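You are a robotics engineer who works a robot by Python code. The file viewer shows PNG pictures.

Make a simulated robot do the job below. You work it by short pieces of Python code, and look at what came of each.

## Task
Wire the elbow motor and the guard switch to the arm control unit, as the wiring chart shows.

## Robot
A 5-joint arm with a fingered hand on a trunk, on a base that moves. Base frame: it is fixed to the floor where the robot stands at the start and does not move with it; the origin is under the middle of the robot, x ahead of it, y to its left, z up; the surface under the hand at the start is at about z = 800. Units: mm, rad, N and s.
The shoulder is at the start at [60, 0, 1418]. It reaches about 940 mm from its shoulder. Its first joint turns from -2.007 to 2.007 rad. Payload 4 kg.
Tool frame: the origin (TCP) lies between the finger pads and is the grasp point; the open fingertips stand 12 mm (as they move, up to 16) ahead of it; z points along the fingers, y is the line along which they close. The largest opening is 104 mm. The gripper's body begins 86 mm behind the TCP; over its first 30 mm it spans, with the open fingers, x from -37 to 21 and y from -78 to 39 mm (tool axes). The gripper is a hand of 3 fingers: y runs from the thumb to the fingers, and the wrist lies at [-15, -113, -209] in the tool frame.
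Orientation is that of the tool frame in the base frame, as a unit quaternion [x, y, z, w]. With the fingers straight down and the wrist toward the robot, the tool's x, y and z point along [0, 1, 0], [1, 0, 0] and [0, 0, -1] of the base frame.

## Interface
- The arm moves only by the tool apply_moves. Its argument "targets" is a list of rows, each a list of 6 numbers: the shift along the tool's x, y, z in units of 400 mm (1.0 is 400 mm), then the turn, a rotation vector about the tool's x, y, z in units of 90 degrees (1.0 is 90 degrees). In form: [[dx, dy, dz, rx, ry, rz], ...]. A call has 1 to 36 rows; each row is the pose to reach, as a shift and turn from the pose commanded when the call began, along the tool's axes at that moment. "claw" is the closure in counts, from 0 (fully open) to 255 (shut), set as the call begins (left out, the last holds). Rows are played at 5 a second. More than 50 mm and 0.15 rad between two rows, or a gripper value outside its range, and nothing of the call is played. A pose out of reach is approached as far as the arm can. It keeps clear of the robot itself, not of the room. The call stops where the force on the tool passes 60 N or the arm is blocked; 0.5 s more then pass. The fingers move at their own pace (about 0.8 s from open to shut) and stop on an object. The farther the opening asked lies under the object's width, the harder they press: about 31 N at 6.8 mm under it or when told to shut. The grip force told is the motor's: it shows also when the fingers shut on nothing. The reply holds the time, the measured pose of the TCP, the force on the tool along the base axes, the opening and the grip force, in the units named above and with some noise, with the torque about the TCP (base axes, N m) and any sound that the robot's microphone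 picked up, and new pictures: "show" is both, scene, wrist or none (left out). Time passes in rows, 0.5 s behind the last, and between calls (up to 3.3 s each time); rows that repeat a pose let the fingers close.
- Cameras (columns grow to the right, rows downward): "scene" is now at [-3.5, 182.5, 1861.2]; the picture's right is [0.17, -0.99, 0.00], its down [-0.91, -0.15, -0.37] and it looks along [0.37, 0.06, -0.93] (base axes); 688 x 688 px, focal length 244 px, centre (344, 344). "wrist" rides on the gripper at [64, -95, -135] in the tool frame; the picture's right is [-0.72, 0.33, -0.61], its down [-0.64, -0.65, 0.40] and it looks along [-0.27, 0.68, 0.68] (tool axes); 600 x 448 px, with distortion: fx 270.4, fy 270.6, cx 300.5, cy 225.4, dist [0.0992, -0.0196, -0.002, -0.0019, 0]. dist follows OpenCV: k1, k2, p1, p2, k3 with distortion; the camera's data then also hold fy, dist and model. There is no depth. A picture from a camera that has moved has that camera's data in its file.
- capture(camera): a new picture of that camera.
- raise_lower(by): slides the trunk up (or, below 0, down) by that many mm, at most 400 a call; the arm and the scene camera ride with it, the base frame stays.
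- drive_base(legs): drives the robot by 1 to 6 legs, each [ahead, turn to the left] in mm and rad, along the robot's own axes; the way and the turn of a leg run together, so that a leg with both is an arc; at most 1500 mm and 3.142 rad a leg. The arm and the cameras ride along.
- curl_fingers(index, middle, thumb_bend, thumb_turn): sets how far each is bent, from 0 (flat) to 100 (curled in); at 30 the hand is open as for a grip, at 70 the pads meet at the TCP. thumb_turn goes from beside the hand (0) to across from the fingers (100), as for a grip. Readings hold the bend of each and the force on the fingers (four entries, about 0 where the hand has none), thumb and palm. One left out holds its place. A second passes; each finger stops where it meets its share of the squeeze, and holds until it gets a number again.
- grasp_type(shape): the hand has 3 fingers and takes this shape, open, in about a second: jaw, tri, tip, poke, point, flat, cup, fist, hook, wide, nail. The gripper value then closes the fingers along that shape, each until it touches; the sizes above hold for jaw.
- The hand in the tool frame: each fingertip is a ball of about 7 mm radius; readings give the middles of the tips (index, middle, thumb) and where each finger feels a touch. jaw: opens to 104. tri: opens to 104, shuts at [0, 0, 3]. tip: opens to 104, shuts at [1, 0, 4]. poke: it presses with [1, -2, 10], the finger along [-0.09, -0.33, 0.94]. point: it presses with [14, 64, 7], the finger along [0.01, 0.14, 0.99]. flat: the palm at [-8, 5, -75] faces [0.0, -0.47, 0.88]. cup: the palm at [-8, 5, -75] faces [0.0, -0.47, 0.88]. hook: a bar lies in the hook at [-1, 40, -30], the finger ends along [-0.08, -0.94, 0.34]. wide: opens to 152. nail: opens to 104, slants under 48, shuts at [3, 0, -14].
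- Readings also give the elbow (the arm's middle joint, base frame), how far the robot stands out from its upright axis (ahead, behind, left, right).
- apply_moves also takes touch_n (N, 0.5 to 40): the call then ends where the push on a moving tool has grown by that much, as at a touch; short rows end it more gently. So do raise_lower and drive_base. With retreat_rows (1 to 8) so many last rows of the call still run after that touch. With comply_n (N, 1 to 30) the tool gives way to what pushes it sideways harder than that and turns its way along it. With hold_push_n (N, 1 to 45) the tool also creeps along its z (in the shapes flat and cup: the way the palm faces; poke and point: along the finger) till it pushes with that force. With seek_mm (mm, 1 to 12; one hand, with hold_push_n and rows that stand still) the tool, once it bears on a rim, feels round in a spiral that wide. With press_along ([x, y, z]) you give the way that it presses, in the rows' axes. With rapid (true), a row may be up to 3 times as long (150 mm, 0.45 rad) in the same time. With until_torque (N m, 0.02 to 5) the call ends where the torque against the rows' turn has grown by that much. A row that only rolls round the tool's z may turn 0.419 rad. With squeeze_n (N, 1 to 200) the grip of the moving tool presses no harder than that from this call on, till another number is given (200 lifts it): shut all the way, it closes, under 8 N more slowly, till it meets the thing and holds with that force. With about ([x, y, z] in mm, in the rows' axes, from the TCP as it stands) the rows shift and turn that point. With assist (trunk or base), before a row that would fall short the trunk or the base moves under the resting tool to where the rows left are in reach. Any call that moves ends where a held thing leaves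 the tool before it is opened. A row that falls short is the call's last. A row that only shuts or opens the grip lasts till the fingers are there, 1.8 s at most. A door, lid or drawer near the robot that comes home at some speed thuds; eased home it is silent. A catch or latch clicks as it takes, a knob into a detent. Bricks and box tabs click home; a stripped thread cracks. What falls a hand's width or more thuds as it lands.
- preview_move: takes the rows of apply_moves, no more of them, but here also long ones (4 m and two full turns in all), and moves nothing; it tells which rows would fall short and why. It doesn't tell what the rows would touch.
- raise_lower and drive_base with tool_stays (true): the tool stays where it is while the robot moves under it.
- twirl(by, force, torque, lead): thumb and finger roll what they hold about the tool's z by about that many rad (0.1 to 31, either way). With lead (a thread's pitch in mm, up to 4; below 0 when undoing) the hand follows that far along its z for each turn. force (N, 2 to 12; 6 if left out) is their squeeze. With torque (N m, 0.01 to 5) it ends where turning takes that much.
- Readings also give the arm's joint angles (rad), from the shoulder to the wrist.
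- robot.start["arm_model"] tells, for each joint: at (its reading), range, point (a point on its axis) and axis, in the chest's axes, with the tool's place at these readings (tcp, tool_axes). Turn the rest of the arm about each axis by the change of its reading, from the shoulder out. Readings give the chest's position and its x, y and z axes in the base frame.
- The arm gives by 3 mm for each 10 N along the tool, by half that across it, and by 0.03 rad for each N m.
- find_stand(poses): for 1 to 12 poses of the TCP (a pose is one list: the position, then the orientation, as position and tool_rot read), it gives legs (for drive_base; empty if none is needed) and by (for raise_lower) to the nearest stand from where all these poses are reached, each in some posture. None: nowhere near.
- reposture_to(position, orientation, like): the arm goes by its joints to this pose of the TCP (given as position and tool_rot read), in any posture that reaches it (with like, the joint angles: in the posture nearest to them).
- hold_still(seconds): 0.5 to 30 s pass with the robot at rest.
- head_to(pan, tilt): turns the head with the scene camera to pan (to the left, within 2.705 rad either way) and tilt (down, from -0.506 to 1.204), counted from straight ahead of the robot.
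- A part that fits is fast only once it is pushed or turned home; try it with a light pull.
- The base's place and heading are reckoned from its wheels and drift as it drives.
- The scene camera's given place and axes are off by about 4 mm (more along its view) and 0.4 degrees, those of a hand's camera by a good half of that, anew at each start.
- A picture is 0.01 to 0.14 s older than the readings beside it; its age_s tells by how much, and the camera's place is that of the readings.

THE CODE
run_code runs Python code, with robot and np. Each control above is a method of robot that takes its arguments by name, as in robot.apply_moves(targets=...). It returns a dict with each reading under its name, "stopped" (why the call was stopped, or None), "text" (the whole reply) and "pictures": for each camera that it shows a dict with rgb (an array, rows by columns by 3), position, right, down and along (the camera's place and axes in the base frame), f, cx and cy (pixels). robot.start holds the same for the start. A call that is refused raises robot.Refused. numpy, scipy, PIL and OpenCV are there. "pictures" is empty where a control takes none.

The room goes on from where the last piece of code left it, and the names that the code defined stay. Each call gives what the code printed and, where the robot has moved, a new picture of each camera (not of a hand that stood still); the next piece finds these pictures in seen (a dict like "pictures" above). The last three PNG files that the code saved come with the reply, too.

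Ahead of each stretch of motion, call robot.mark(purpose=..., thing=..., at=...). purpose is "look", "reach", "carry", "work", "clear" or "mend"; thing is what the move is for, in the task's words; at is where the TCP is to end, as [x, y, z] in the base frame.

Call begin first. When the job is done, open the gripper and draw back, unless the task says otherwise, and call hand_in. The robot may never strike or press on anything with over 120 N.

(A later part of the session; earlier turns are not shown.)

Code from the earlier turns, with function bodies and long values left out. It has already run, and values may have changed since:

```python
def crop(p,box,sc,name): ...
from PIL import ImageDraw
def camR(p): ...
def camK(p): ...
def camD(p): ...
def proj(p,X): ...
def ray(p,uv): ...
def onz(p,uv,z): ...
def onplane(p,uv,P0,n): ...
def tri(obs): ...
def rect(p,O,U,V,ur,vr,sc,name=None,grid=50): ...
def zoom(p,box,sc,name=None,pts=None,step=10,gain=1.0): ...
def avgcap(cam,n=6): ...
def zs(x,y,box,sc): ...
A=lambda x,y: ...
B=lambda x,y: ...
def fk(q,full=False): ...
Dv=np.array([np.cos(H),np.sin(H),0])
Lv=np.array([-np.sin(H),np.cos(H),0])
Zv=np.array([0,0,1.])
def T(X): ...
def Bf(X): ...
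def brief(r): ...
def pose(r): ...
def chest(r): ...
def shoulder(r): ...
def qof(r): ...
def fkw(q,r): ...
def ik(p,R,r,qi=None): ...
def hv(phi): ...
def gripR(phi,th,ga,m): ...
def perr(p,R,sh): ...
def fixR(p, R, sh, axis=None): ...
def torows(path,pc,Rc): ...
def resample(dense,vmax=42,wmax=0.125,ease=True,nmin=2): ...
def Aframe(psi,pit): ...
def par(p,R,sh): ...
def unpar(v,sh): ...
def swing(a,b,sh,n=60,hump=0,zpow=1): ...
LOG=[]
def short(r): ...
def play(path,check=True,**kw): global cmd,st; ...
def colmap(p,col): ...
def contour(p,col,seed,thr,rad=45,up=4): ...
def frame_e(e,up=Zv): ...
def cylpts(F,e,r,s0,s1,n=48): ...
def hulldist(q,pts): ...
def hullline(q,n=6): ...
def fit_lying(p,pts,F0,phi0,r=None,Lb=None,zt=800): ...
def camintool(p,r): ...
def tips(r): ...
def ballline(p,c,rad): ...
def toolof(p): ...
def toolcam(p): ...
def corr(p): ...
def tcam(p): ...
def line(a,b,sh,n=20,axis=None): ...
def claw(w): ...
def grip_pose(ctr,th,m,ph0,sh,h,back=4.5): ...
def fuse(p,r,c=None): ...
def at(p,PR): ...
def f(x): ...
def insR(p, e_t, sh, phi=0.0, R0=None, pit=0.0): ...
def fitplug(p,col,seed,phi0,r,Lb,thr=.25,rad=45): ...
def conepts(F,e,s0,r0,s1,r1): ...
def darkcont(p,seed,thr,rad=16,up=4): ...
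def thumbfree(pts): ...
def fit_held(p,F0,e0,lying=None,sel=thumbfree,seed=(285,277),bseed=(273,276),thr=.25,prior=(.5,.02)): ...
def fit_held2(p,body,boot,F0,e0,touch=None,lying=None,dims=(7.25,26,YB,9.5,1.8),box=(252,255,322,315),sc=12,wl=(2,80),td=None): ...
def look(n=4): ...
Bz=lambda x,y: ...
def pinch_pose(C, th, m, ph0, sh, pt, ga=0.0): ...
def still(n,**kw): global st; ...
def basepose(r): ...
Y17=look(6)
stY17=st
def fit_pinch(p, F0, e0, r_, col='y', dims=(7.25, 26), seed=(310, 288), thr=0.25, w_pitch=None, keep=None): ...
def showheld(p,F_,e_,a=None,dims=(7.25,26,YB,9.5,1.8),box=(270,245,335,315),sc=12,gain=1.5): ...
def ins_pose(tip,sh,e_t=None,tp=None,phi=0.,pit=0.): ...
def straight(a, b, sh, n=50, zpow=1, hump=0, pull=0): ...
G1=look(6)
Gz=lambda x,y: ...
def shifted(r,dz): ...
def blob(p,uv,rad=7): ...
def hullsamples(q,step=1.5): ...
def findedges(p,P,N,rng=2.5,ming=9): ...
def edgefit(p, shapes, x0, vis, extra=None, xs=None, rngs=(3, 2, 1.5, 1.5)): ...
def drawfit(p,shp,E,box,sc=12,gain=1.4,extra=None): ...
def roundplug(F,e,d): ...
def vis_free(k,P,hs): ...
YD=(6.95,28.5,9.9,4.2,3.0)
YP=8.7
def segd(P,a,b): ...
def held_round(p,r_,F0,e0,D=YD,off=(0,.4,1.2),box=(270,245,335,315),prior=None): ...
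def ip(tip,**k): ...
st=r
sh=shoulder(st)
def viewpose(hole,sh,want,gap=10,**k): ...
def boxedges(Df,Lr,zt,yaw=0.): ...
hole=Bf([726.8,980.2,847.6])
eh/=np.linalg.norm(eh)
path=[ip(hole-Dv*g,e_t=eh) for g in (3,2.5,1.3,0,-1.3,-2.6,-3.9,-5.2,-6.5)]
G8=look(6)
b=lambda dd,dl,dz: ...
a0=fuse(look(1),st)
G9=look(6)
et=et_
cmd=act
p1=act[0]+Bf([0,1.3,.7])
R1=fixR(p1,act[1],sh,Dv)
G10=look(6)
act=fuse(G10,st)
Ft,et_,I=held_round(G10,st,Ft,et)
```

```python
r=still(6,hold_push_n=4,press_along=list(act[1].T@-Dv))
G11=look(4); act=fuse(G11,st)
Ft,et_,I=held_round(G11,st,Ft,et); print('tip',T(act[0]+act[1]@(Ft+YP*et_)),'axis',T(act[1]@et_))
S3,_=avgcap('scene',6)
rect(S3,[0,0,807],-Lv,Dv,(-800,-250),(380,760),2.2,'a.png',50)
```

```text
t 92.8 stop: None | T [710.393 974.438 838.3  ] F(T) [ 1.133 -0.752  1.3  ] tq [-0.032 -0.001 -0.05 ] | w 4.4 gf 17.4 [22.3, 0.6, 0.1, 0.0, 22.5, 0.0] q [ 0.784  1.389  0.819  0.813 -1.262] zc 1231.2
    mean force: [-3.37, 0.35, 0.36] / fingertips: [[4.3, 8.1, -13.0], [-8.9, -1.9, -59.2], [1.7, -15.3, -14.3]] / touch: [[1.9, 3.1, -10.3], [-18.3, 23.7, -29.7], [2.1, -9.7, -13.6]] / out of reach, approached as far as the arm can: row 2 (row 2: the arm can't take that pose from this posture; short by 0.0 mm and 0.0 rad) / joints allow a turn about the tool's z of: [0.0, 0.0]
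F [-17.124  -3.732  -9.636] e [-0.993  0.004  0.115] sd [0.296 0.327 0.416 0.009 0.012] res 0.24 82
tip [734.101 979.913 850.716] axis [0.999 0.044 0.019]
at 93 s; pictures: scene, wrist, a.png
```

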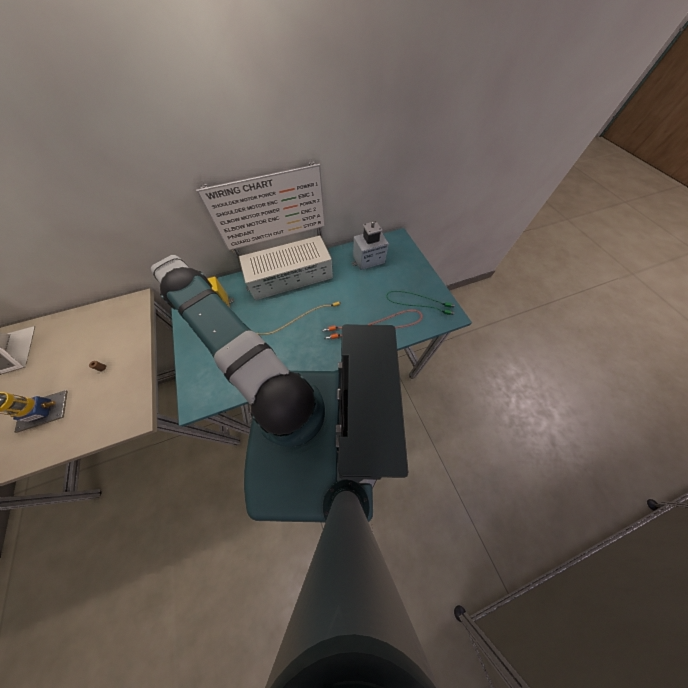

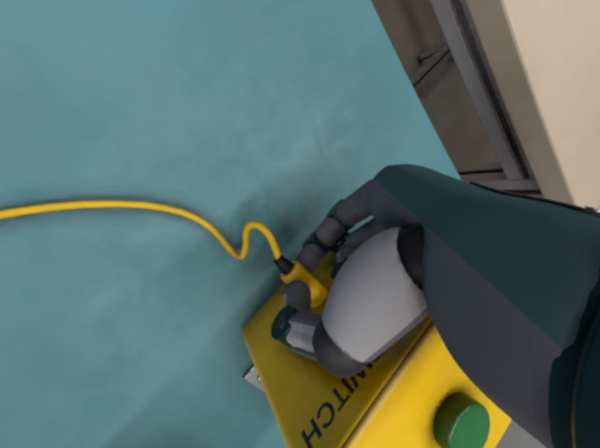

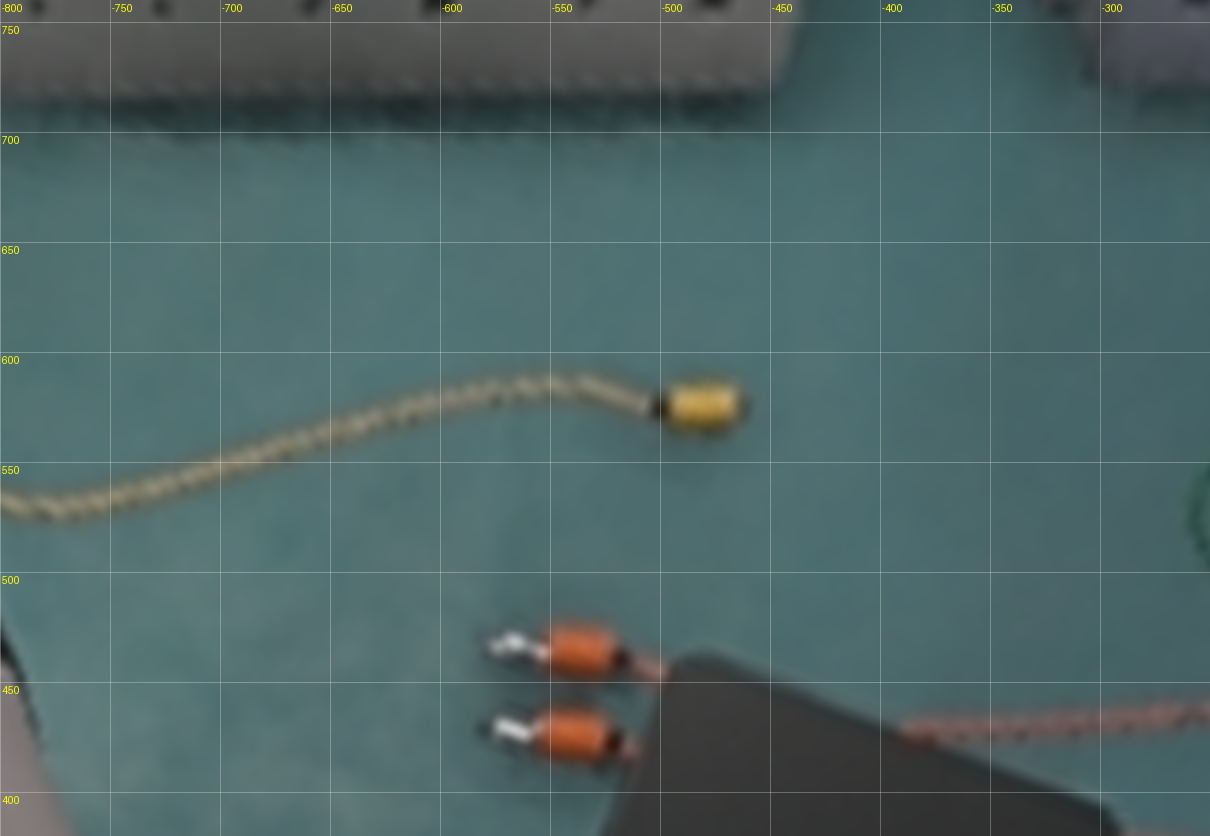

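```python
def pulltest(act,f=4,steps=(0.6,1.2,1.8,2.3)):
    global st
    d=act[1].T@-Dv
    r=robot.apply_moves(targets=[list(np.r_[d*k/400,0,0,0]) for k in steps],touch_n=f); st=r; LOG.append(r); short(r); return r
r=pulltest(act)
G12=look(4); act=fuse(G12,st)
Ft,et_,I=held_round(G12,st,Ft,et); print('tip',T(act[0]+act[1]@(Ft+YP*et_)),'axis',T(act[1]@et_))
```

```text
t 94.0 stop: stopped in row 4: the force on the tool changed by as much as was asked; the commanded pose now lies on the row's line, as far along as the tool got | T [710.135 974.556 838.2  ] F(T) [ 1.517 -1.783  1.7  ] tq [ 0.015  0.016 -0.03 ] | w 4.8 gf 24.9 [25.7, 0.5, 0.1, 0.1, 26.8, 0.1] q [ 0.784  1.389  0.817  0.815 -1.262] zc 1231.2
    fingertips: [[3.8, 6.7, -12.4], [-8.9, -1.9, -59.2], [1.7, -15.3, -14.3]] / touch: [[2.4, 3.4, -10.4], [-19.8, 24.3, -30.1], [0.6, -10.3, -13.3]] / joints allow a turn about the tool's z of: [0.0, 0.0] / stopped in row 4: the force on the tool changed by as much as was asked; the commanded pose now lies on the row's line, as far along as the tool got
F [-17.117  -4.062  -9.663] e [-0.993  0.008  0.117] sd [0.288 0.321 0.411 0.009 0.012] res 0.26 86
tip [733.964 979.932 851.024] axis [0.999 0.046 0.014]
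at 94 s; pictures: scene, wrist
```

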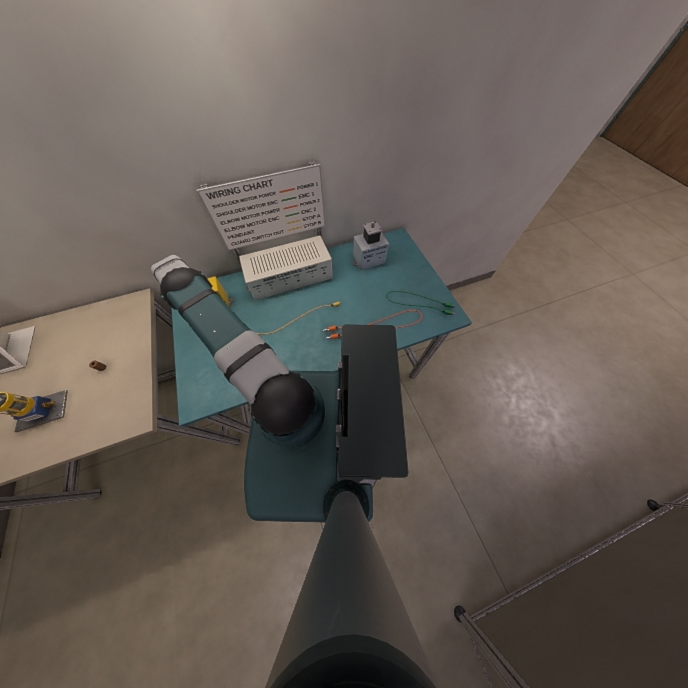

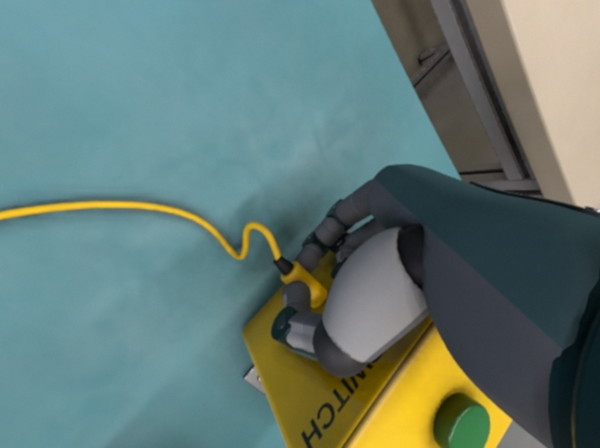

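```python
def away(act,sh,up=45,back=28):
    P,R=act; zt=R[:,2]; pts_=[P-Dv*1.5,P-Dv*5-zt*6,P-Dv*13-zt*18+Zv*3]; 
    pe=P-Dv*back-zt*22+Zv*(up-18); pts_.append(pe)
    return [(p,fixR(p,R,sh,Dv)) for p in pts_]
th=np.radians(19); ph2=np.radians(-88); C2=Bf([582,486,807])
pg,Rg,phh=pinch_pose(C2+Zv*42,th,1,ph2,sh,np.array([2.2,-.6,-14.8])); print(T(pg),np.degrees(phh))
cmd=act; aw=away(act,sh)
robot.mark(purpose='clear',thing='yellow plug in guard switch OUT',at=list(np.round(aw[-1][0])))
r=play([act]+aw,claw=claw(30),check=False)
G13=look(4)
robot.mark(purpose='reach',thing='yellow lead, second plug',at=list(np.round(pg-Zv*42)))
r=play(resample(straight(cmd,(pg,Rg),sh,zpow=2.5,hump=8,pull=25),vmax=42,wmax=.12),claw=claw(27))
Z1=look(6); stZ1=st; act=fuse(Z1,st); Z1c=at(Z1,act)
zoom(G13,(170,180,400,420),4,'a.png',gain=1.3,step=20)
```

```text
[582.067 479.076 835.723] -94.4143584157015
t 96.0 stop: None | T [675.927 988.506 883.9  ] F(T) [ 0.327 -0.305  0.   ] tq [0.032 0.001 0.   ] | w 30.5 gf 0.1 [0.0, 0.0, 0.1, 0.0, 0.1, 0.1] q [ 0.745  1.189  1.091  0.738 -1.225] zc 1230.9
    fingertips: [[2.8, 22.8, -14.3], [-8.9, -3.7, -46.9], [2.4, -23.0, -16.1]] / joints allow a turn about the tool's z of: [0.0, 0.0]
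    err to aim (T) [-2.449  0.545  0.208] rot [ 0.001 -0.001  0.005]
t 99.7 stop: None | T [579.881 480.784 841.8  ] F(T) [ 0.174 -0.469  1.7  ] tq [0.036 0.046 0.   ] | w 26.1 gf 0.1 [0.1, 0.0, 0.1, 0.0, 0.0, 0.0] q [ 1.688  1.     1.934 -0.515 -0.524] zc 1231.0
    fingertips: [[1.3, 21.0, -12.9], [-8.9, -3.7, -46.9], [2.2, -21.1, -14.2]] / joints allow a turn about the tool's z of: [0.0, 0.0]
    err to aim (T) [-2.186  1.708  6.077] rot [-0.005 -0.004  0.001]
at 100 s; pictures: scene, wrist, a.png
```

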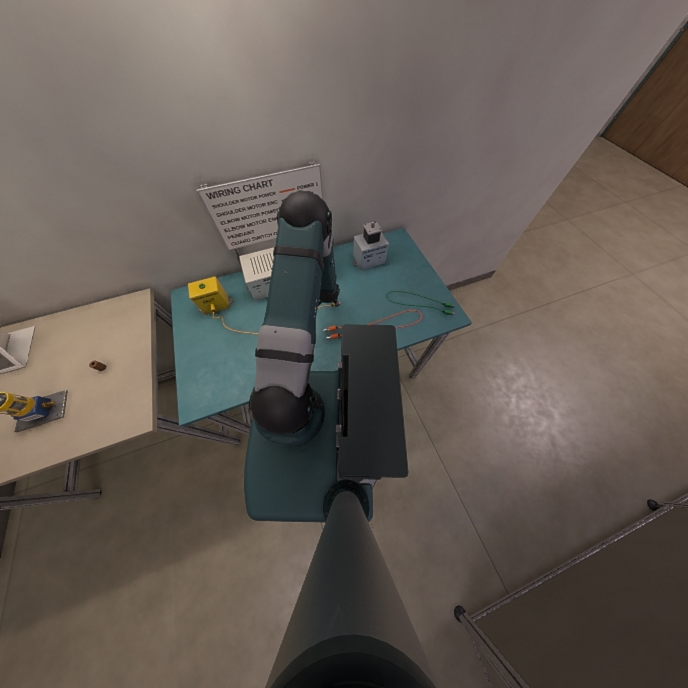

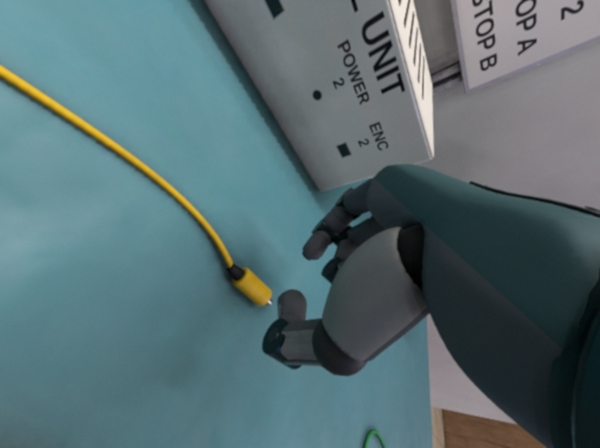

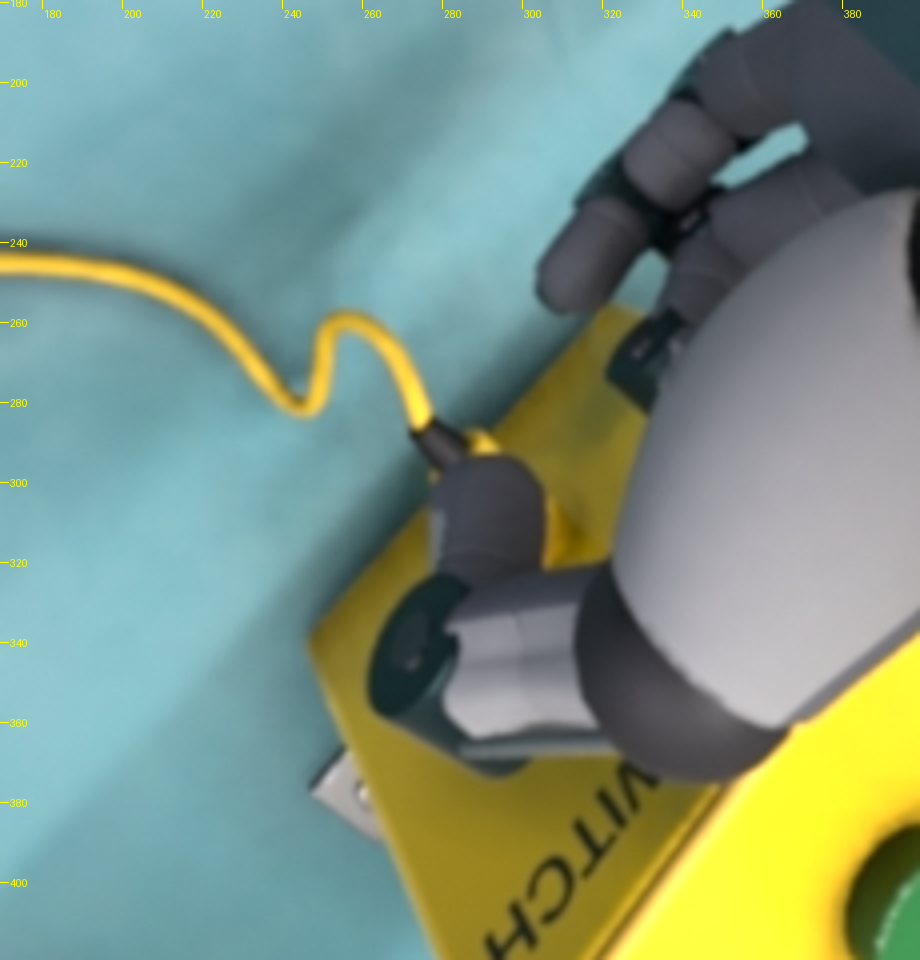

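```python
def lying_round(p,seed,phi0,D,col,box=None,vis=vis_free):
    F_,e_,ph_,res=fitplug(p,col,seed,phi0,D[0]+.3,D[1]-2.3)
    shp=lambda x:roundplug(np.array([x[0],x[1],800+D[0]]),hv(x[2]),D)
    x,sd,E,res=edgefit(p,shp,np.r_[(F_+e_*.8)[:2],ph_],vis,xs=[1,1,.05]); F_=np.array([x[0],x[1],800+D[0]])
    print('F',T(F_),'phi',np.degrees(x[2]),'res %.2f'%res)
    u,v=np.array(seed).astype(int); return F_,hv(x[2]),x[2],drawfit(p,shp(x),E,box or (u-40,v-40,u+40,v+40),10)
F2,e2,ph2,I=lying_round(Z1c,(254,288),ph2,YD,'y'); I.save('a.png')
ptn=np.array([2.2,-.8,-14.3])
pg,Rg,phh=pinch_pose(F2-e2*21.5+Zv*4.5,th,1,ph2,sh,ptn); print(T(pg),np.degrees(phh))
cmd=act
path=resample(straight(cmd,(pg+Zv*14,Rg),sh),vmax=18,wmax=.08,ease=False)+[(pg+Zv*5,Rg),(pg,Rg)]
r=play(path,check=False)
Z2=look(4); act=fuse(Z2,st,cmd); Z2c=at(Z2,act)
F2,e2,ph2,I=lying_round(Z2c,proj(Z2c,F2-e2*14+Zv*3)[0],ph2,YD,'y'); I.save('b.png')
print('tips',(act[0]+np.array(st['fingertips'])@act[1].T-F2)@frame_e(e2))
```

```text
F [578.974 464.973 806.95 ] phi -88.1283865145627 res 0.15
[578.537 479.683 798.645] -94.53161047185938
t 100.7 stop: None | T [579.29  478.644 799.2  ] F(T) [-0.026 -1.077 -0.2  ] tq [-0.019 -0.007 -0.01 ] | w 26.2 gf 0.2 [0.0, 0.1, 0.0, 0.0, 0.0, 0.0] q [ 1.693  1.121  1.854 -0.545 -0.529] zc 1231.0
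    fingertips: [[1.3, 21.0, -12.9], [-8.9, -3.7, -46.9], [2.2, -21.1, -14.2]] / joints allow a turn about the tool's z of: [0.0, 0.0]
    err to aim (T) [ 0.753 -1.04   0.555] rot [-0.005  0.006  0.003]
F [577.85  466.662 806.95 ] phi -89.0340083193098 res 0.26
tips [[-15.652  22.602   3.512]
 [-19.519  -1.717  39.062]
 [-20.88  -19.188   4.592]]
at 101 s; pictures: scene, wrist, a.png, b.png
```

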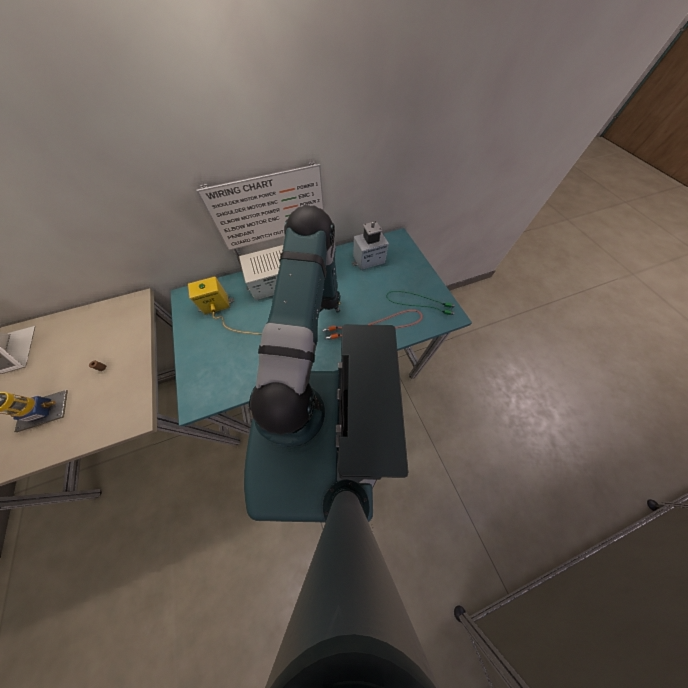

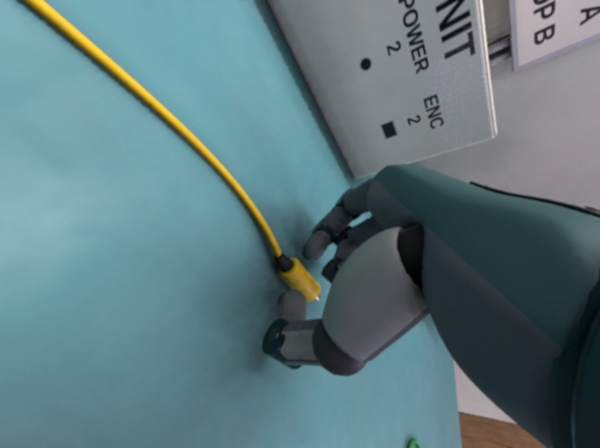

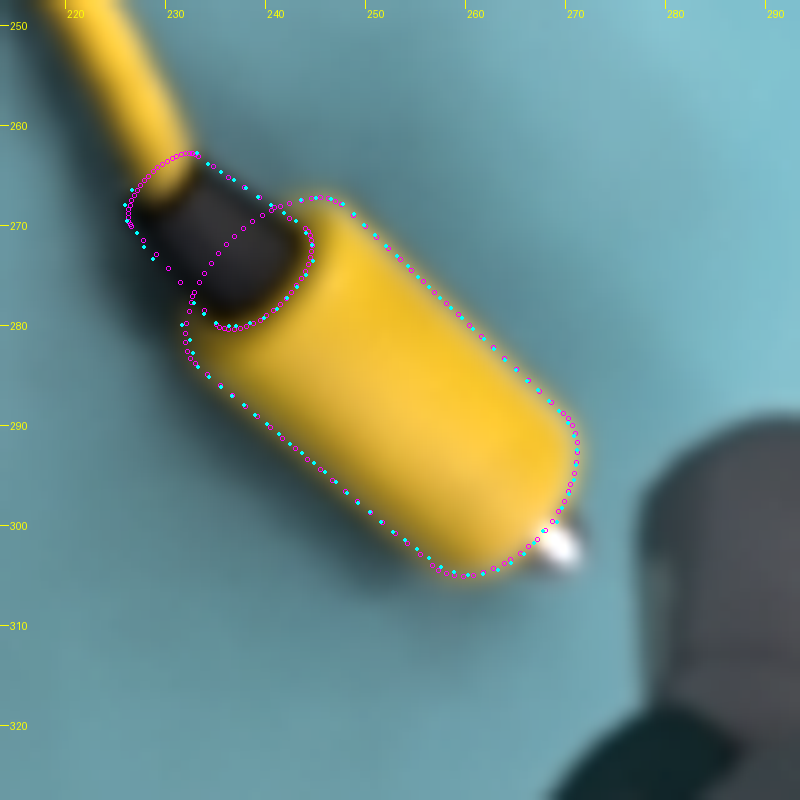

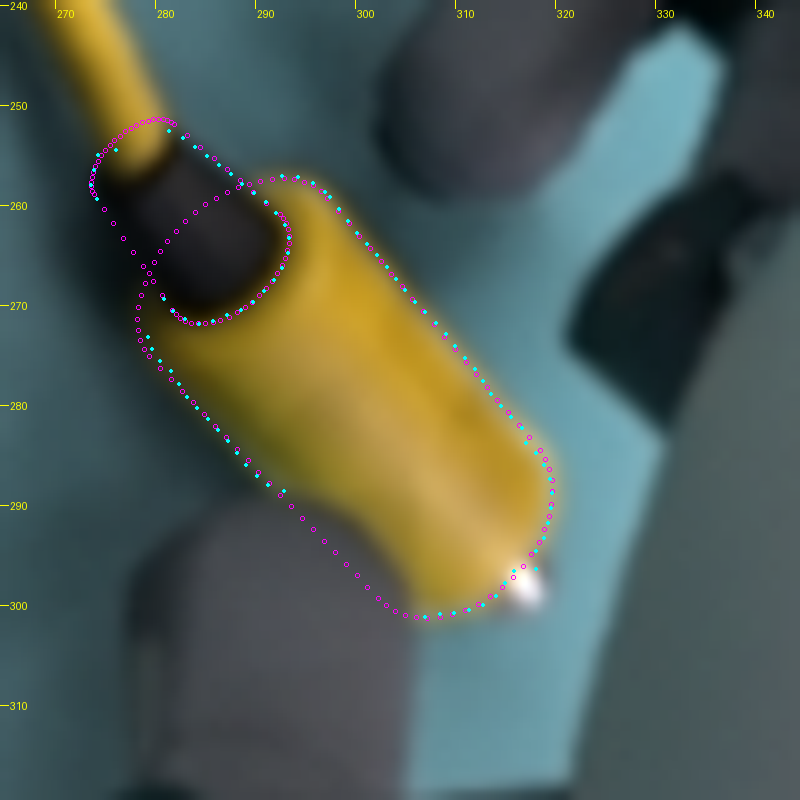

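```python
dn=list(cmd[1].T@-Zv)
p1=cmd[0]-e2*2.8-Zv*1.5
r=play([(p1,fixR(p1,cmd[1],sh,Zv))]*5,check=False,hold_push_n=3,press_along=dn)
if max(r['finger forces'])<1: r=still(3,hold_push_n=3,press_along=dn)
if max(r['finger forces'])>=1:
    r=still(5,claw=255,squeeze_n=10,hold_push_n=3,press_along=dn)
Z3=look(6); stZ3=st; act=fuse(Z3,st)
F0=act[1].T@(F2-act[0]); e0=np.array([-np.cos(th),0,np.sin(th)]); F0=np.array([3,-4,-13.])+e0*21
Ft,et,I=held_round(Z3,st,F0,e0); I.save('a.png'); print(T(act[0]+act[1]@Ft),T(act[1]@et))
```

```text
t 102.1 stop: None | T [579.404 481.78  795.1  ] F(T) [ 0.161 -1.007  3.1  ] tq [ 0.012 -0.06  -0.01 ] | w 28.7 gf 0.0 [2.8, 0.0, 0.0, 0.0, 0.0, 0.1] q [ 1.688  1.129  1.852 -0.555 -0.525] zc 1230.9
    mean force: [-0.39, -0.82, 2.07] / fingertips: [[2.1, 21.1, -14.2], [-8.9, -3.7, -46.9], [2.7, -22.0, -16.4]] / touch: [[6.3, 17.0, -6.8], -, -] / joints allow a turn about the tool's z of: [0.0, 0.0]
    err to aim (T) [ 0.914 -0.703 -2.045] rot [-0.005  0.004 -0.001]
t 104.2 stop: None | T [578.563 482.321 796.4  ] F(T) [-2.129  0.275  5.   ] tq [0.073 0.006 0.02 ] | w 6.1 gf 9.9 [18.2, 0.0, 0.0, 0.1, 15.5, 0.1] q [ 1.688  1.126  1.855 -0.555 -0.525] zc 1231.0
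    mean force: [0.29, 0.33, 3.96] / fingertips: [[3.4, 7.8, -13.3], [-8.6, -4.5, -53.0], [2.9, -14.6, -15.1]] / touch: [[3.6, 3.2, -9.9], -, [2.9, -9.6, -13.9]] / joints allow a turn about the tool's z of: [0.0, 0.0]
F [-18.127  -4.285  -6.07 ] e [-0.955 -0.051  0.293] sd [0.406 0.354 0.357 0.009 0.01 ] res 0.27 74
[572.842 467.44  808.494] [-0.124 -0.992  0.038]
at 104 s; pictures: scene, wrist, a.png
```

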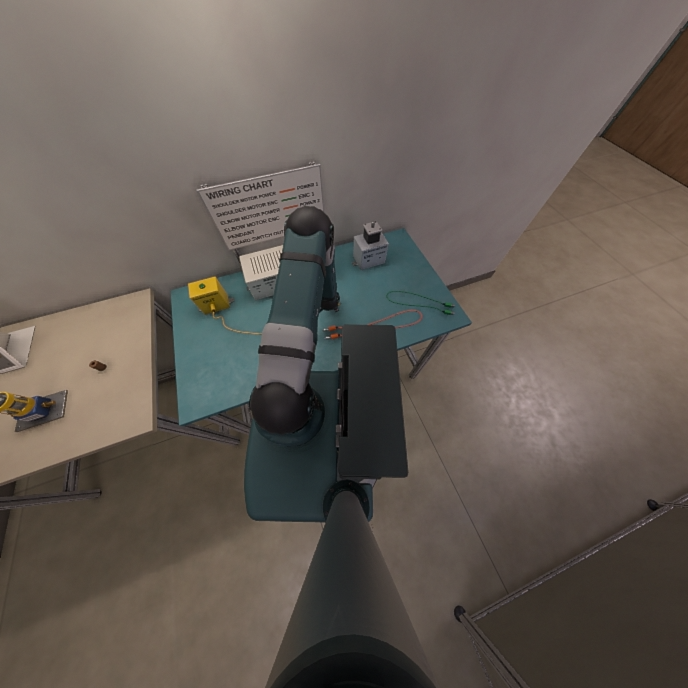

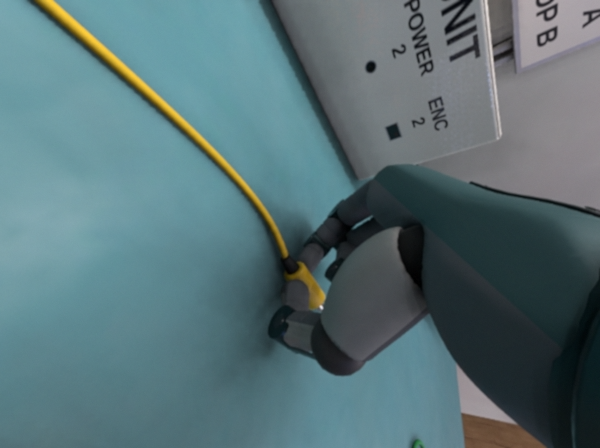

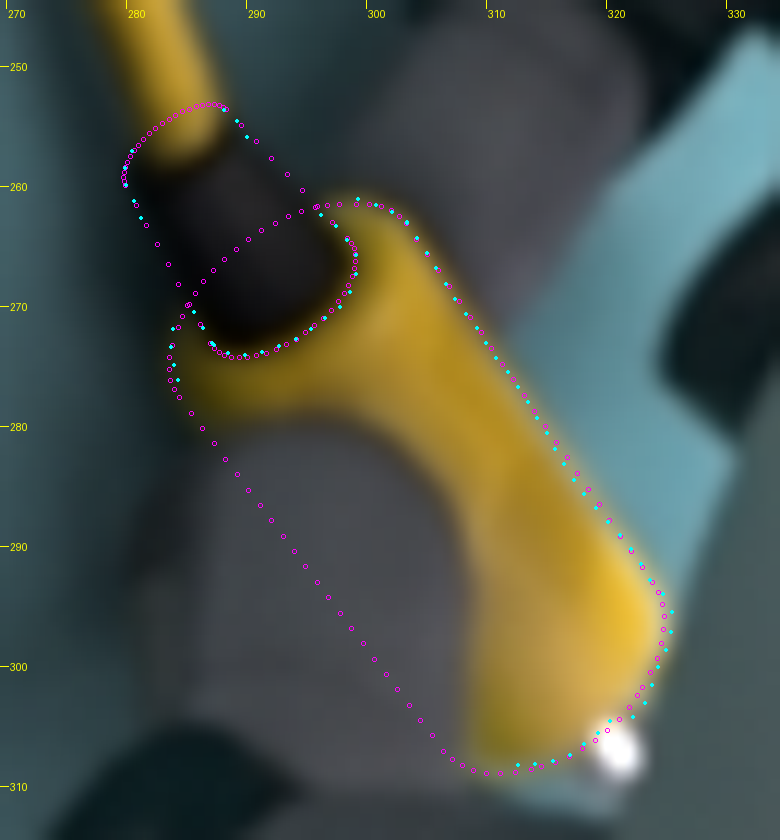

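```python
tipt=Ft+YP*et; hB=Bf([726.5,724,849.8]); cmd=(act[0]-Zv*.7,act[1])
v1=ins_pose(hB-Dv*55-Lv*112+Zv*8,sh); print(proj(at(G1,v1),hB),T(v1[0]))
l1=(act[0]+Zv*15,fixR(act[0]+Zv*15,act[1],sh))
path=[(act[0]+Zv*7,fixR(act[0]+Zv*7,act[1],sh)),l1]+resample(straight(l1,v1,sh,zpow=.6),vmax=28,wmax=.12)
robot.mark(purpose='carry',thing='yellow lead, second plug',at=list(np.round(ins_pose(hB-Dv*4,sh)[0])))
r=play(path,claw=255,squeeze_n=14)
Z4=look(6); stZ4=st; act=fuse(Z4,st); Z4c=at(Z4,act)
Ft,et,I=held_round(Z4,st,Ft,et); I.save('a.png'); print(proj(Z4c,hB))
```

```text
[[457.102 259.214]] [647.057 607.387 847.092]
t 108.5 stop: None | T [647.801 605.693 845.5  ] F(T) [-0.525  0.552  0.4  ] tq [0. 0. 0.] | w 8.5 gf 6.8 [7.2, 0.1, 0.0, 0.0, 7.1, 0.0] q [ 1.37   1.04   1.609  0.284 -1.958] zc 1231.0
    fingertips: [[5.2, 6.8, -14.2], [-7.7, -2.9, -59.3], [2.9, -16.6, -15.9]] / touch: [[3.6, 1.9, -12.3], -, [3.0, -10.9, -13.4]] / joints allow a turn about the tool's z of: [0.0, 0.0]
    err to aim (T) [ 0.744 -1.694 -1.592] rot [ 0.003  0.001 -0.005]
F [-17.851  -3.116  -5.649] e [-0.948  0.083  0.307] sd [0.401 0.387 0.402 0.008 0.009] res 0.32 82
[[459.578 257.616]]
at 109 s; pictures: scene, wrist, a.png
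```

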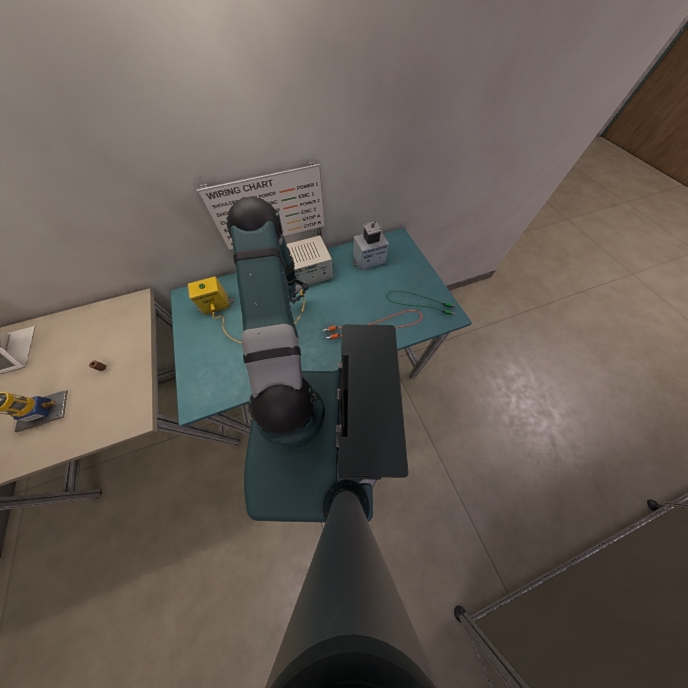

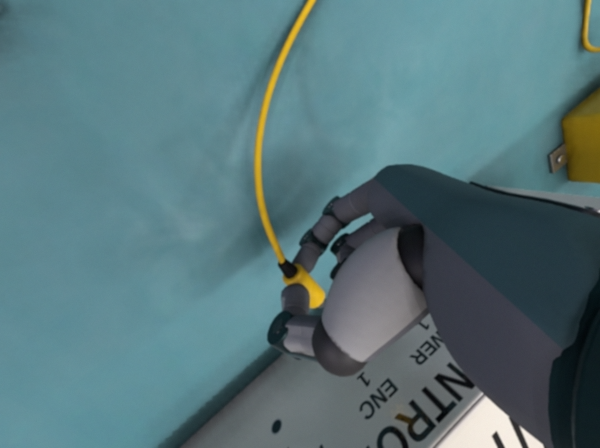

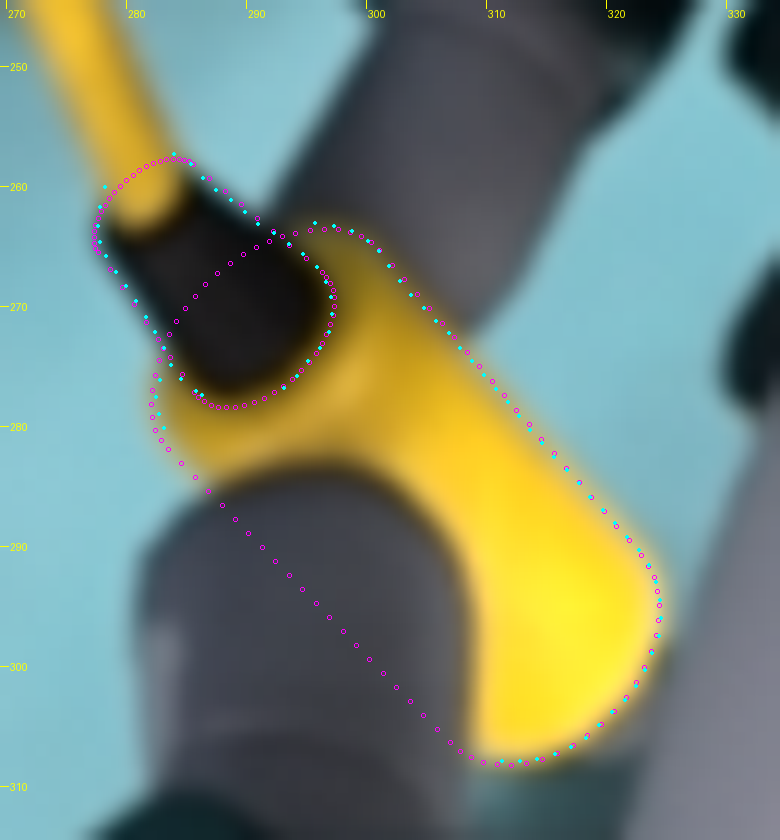

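```python
Z3c=at(Z3,fuse(Z3,stZ3))
ob=[(Z1c,blob(Z1c,(317,95.5),9)),(Z2c,blob(Z2c,(365.5,64.5),9)),(Z3c,blob(Z3c,(370.5,67),9)),(Z4c,blob(Z4c,(276.5,426),10))]
Xp2,rs=tri(ob); print(T(Xp2),rs,[o[1] for o in ob])
for p_,uv_ in ob: print(T(onz(p_,uv_,849.8)))
print([T(onz(Z1c,q,800)) for q in [(204,0),(262,96),(319,190)]],[T(onz(Z4c,q,800)) for q in [(181,447),(230,403),(283,356)]])
print(T(onz(Z1c,blob(Z1c,(343.5,150),10),849.8)))
Y17c=at(Y17,fuse(Y17,stY17)); print(T(onz(Y17c,blob(Y17c,(456,11),9),849.8)),T(onz(Y17c,blob(Y17c,(441.5,96),14),849.8)))
tipt=Ft+YP*et
I=zoom(Z4,(240,200,400,360),6,gain=1.2); d=ImageDraw.Draw(I)
for gap,dl,dz in [(10,0,30),(10,-10,20),(10,-20,30),(10,-30,30),(10,-40,30),(10,-30,40),(10,-40,40),(10,-50,40),(20,-50,50),(10,0,60),(10,20,20),(10,30,10),(10,20,40),(10,30,0),(20,30,20),(10,-20,50)]:
    PR=ins_pose(hB-Dv*gap+Lv*dl+Zv*dz,sh); u,v=proj(at(G1,PR),hB)[0]; x,y=(u-240+.5)*6,(v-200+.5)*6
    d.ellipse([x-4,y-4,x+4,y+4],outline=(255,0,0)); d.text((x+5,y),'%d,%d,%d'%(gap,dl,dz),fill=(255,255,255))
I.save('a.png')
```

```text
[727.777 539.594 849.71 ] [array([-0.2, -1. ]), array([ 0.4, -0.1]), array([-0.5,  0.7]), array([-0.5,  0.4])] [array([316.694,  94.704]), array([365.283,  63.703]), array([370.357,  66.536]), array([276.093, 426.119])]
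[726.986 539.016 849.8  ]
[726.141 540.04  849.8  ]
[729.597 539.451 849.8  ]
[727.749 540.02  849.8  ]
[array([731.094, 631.041, 800.   ]), array([731.982, 558.322, 800.   ]), array([732.497, 445.156, 800.   ])] [array([732.189, 462.213, 800.   ]), array([732.289, 507.425, 800.   ]), array([732.533, 562.354, 800.   ])]
[727.49  484.034 849.8  ]
[726.486 659.385 849.8  ] [727.045 604.381 849.8  ]
at 109 s; pictures: a.png
```

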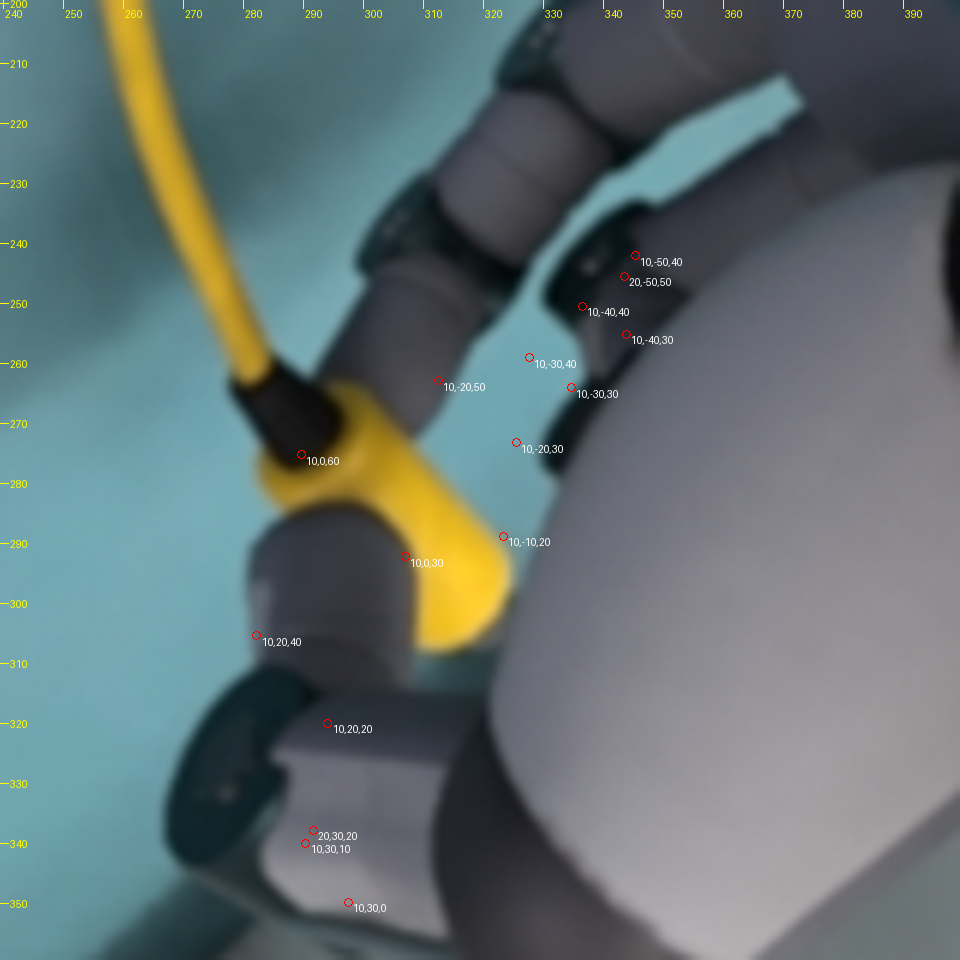

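```python
hB=Bf([727.4,724.5,849.8]); cmd=act
eg=np.array([-0.965,-0.01,0.26]); eg/=np.linalg.norm(eg); tg=np.array([-26.8,-3.6,-3.8])
v3=viewpose(hB,sh,(322,272),gap=11,e_t=eg,tp=tg)
path=resample(straight(cmd,v3,sh,pull=8),vmax=22,wmax=.1); path+=[path[-1]]*2
r=play(path,claw=255,squeeze_n=25)
Z5=look(6); stZ5=st; act=fuse(Z5,st); Z5c=at(Z5,act)
Ft,et,I=held_round(Z5,st,Ft,et); I.save('a.png'); print(proj(Z5c,hB))
```

```text
view at 11 [-20.521  44.102]
t 110.5 stop: None | T [690.557 700.439 883.6  ] F(T) [ 0.503  0.081 -0.9  ] tq [-0.01   0.028  0.01 ] | w 5.9 gf 11.1 [13.7, 0.0, 0.1, 0.1, 13.9, 0.0] q [ 1.203  1.018  1.484  0.438 -1.747] zc 1230.9
    mean force: [-0.14, -0.15, -0.11] / fingertips: [[7.5, 7.2, -14.3], [-7.7, -2.9, -59.3], [3.6, -14.8, -14.1]] / touch: [[7.0, 3.5, -11.5], -, [3.7, -9.3, -14.0]] / joints allow a turn about the tool's z of: [0.524, 0.0]
    err to aim (T) [-0.92   0.381  0.143] rot [-0.002  0.     0.006]
F [-16.169  -0.172  -4.575] e [-0.935  0.159  0.318] sd [0.464 0.366 0.401 0.008 0.009] res 0.31 75
[[322.46  273.002]]
at 111 s; pictures: scene, wrist, a.png
```

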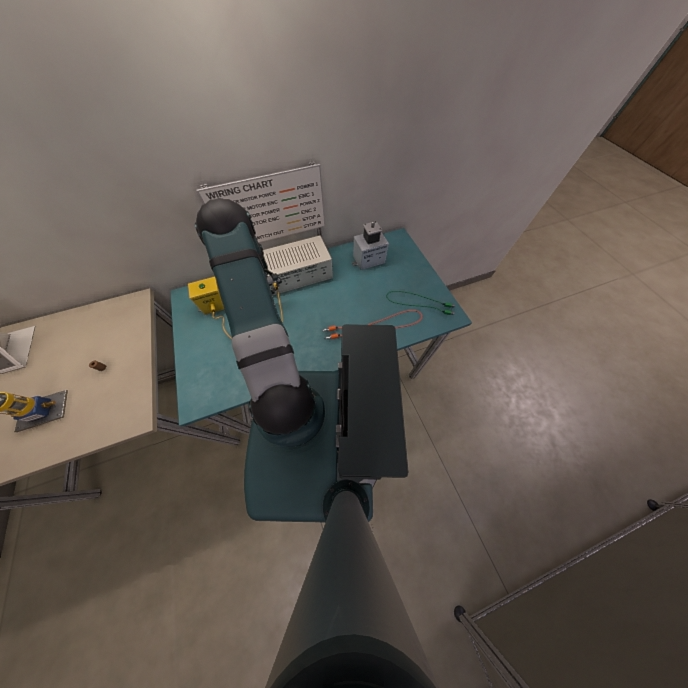

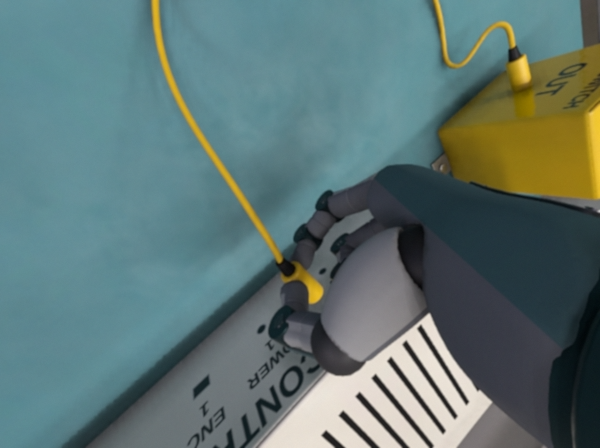

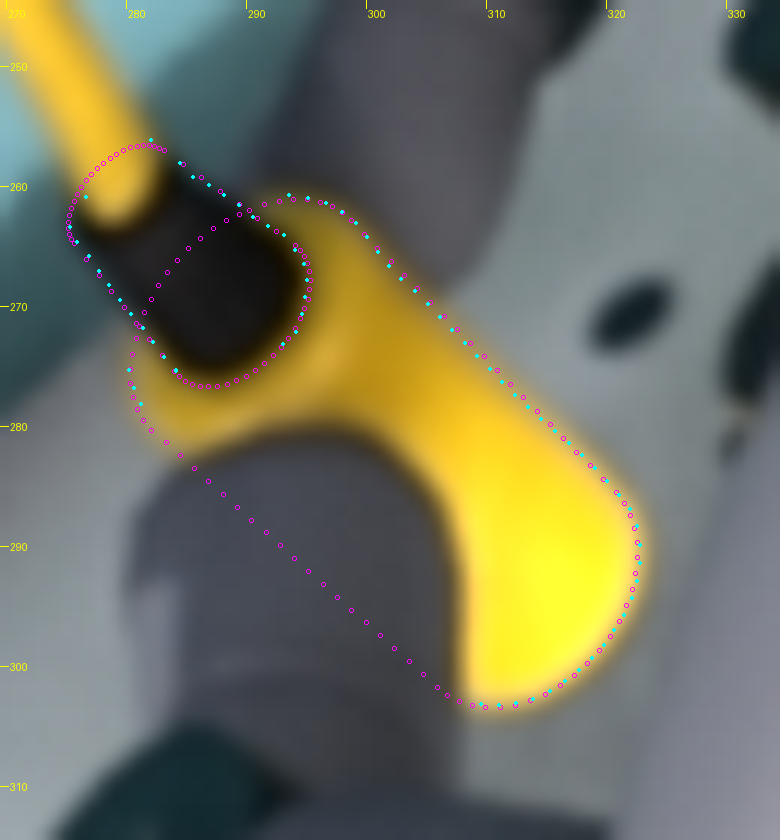

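```python
Z5c=at(Z5,fuse(Z5,st,cmd)); uvB=blob(Z5,(322.1,270.7),6)
print(T(onplane(Z5c,uvB,Bf([727.4,0,0]),Dv)),T(onz(Z5c,uvB,849.8)),T(onz(Z5c,blob(Z5,(261.5,329),7),849.8)),T(onz(Z5c,blob(Z5,(201.5,386),14),849.8)))
hB=onz(Z5c,uvB,849.8); tipt=Ft+YP*et; dP=(act[0]-cmd[0])*.6
goal=ip(hB-Dv*4.5)
robot.mark(purpose='work',thing='yellow plug into STOP B',at=list(np.round(ip(hB+Dv*YP)[0])))
r=play(resample(straight(cmd,goal,sh,pull=1),vmax=16,wmax=.1))
Z6=look(6); stZ6=st; act=fuse(Z6,st); Z6c=at(Z6,act)
Ft,et_,I=held_round(Z6,st,Ft,et); I.save('b.png'); print('tip',T(act[0]+act[1]@(Ft+YP*et_)),'axis',T(act[1]@et_),'act-cmd',T(act[0]-cmd[0]),'hole',T(hB))
print(proj(Z6c,[hB,hB-Lv*65,hB-Lv*120]))
```

```text
[727.4   725.75  847.753] [725.914 725.417 849.8  ] [726.444 660.187 849.8  ] [726.939 605.061 849.8  ]
t 112.0 stop: None | T [698.891 722.209 840.5  ] F(T) [-0.091  0.82  -0.2  ] tq [-0.029  0.021  0.   ] | w 4.8 gf 10.9 [13.4, 0.0, 0.1, 0.0, 13.4, 0.1] q [ 1.169  1.089  1.536  0.157 -1.606] zc 1230.9
    fingertips: [[7.3, 8.1, -11.5], [-7.7, -2.9, -59.3], [4.1, -14.7, -13.5]] / touch: [[6.4, 2.6, -12.1], -, [5.3, -11.5, -11.8]] / joints allow a turn about the tool's z of: [0.175, 0.0]
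    err to aim (T) [-0.59   0.429 -0.288] rot [-0.003 -0.003  0.001]
F [-16.182  -2.6    -4.037] e [-0.955  0.045  0.292] sd [0.459 0.323 0.37  0.011 0.011] res 0.22 78
tip [720.332 722.677 850.883] axis [ 0.993 -0.073  0.093] act-cmd [-1.197  0.145 -0.875] hole [725.914 725.417 849.8  ]
[[324.737 304.843]
 [255.509 387.973]
 [184.859 474.071]]
at 112 s; pictures: scene, wrist, b.png
```

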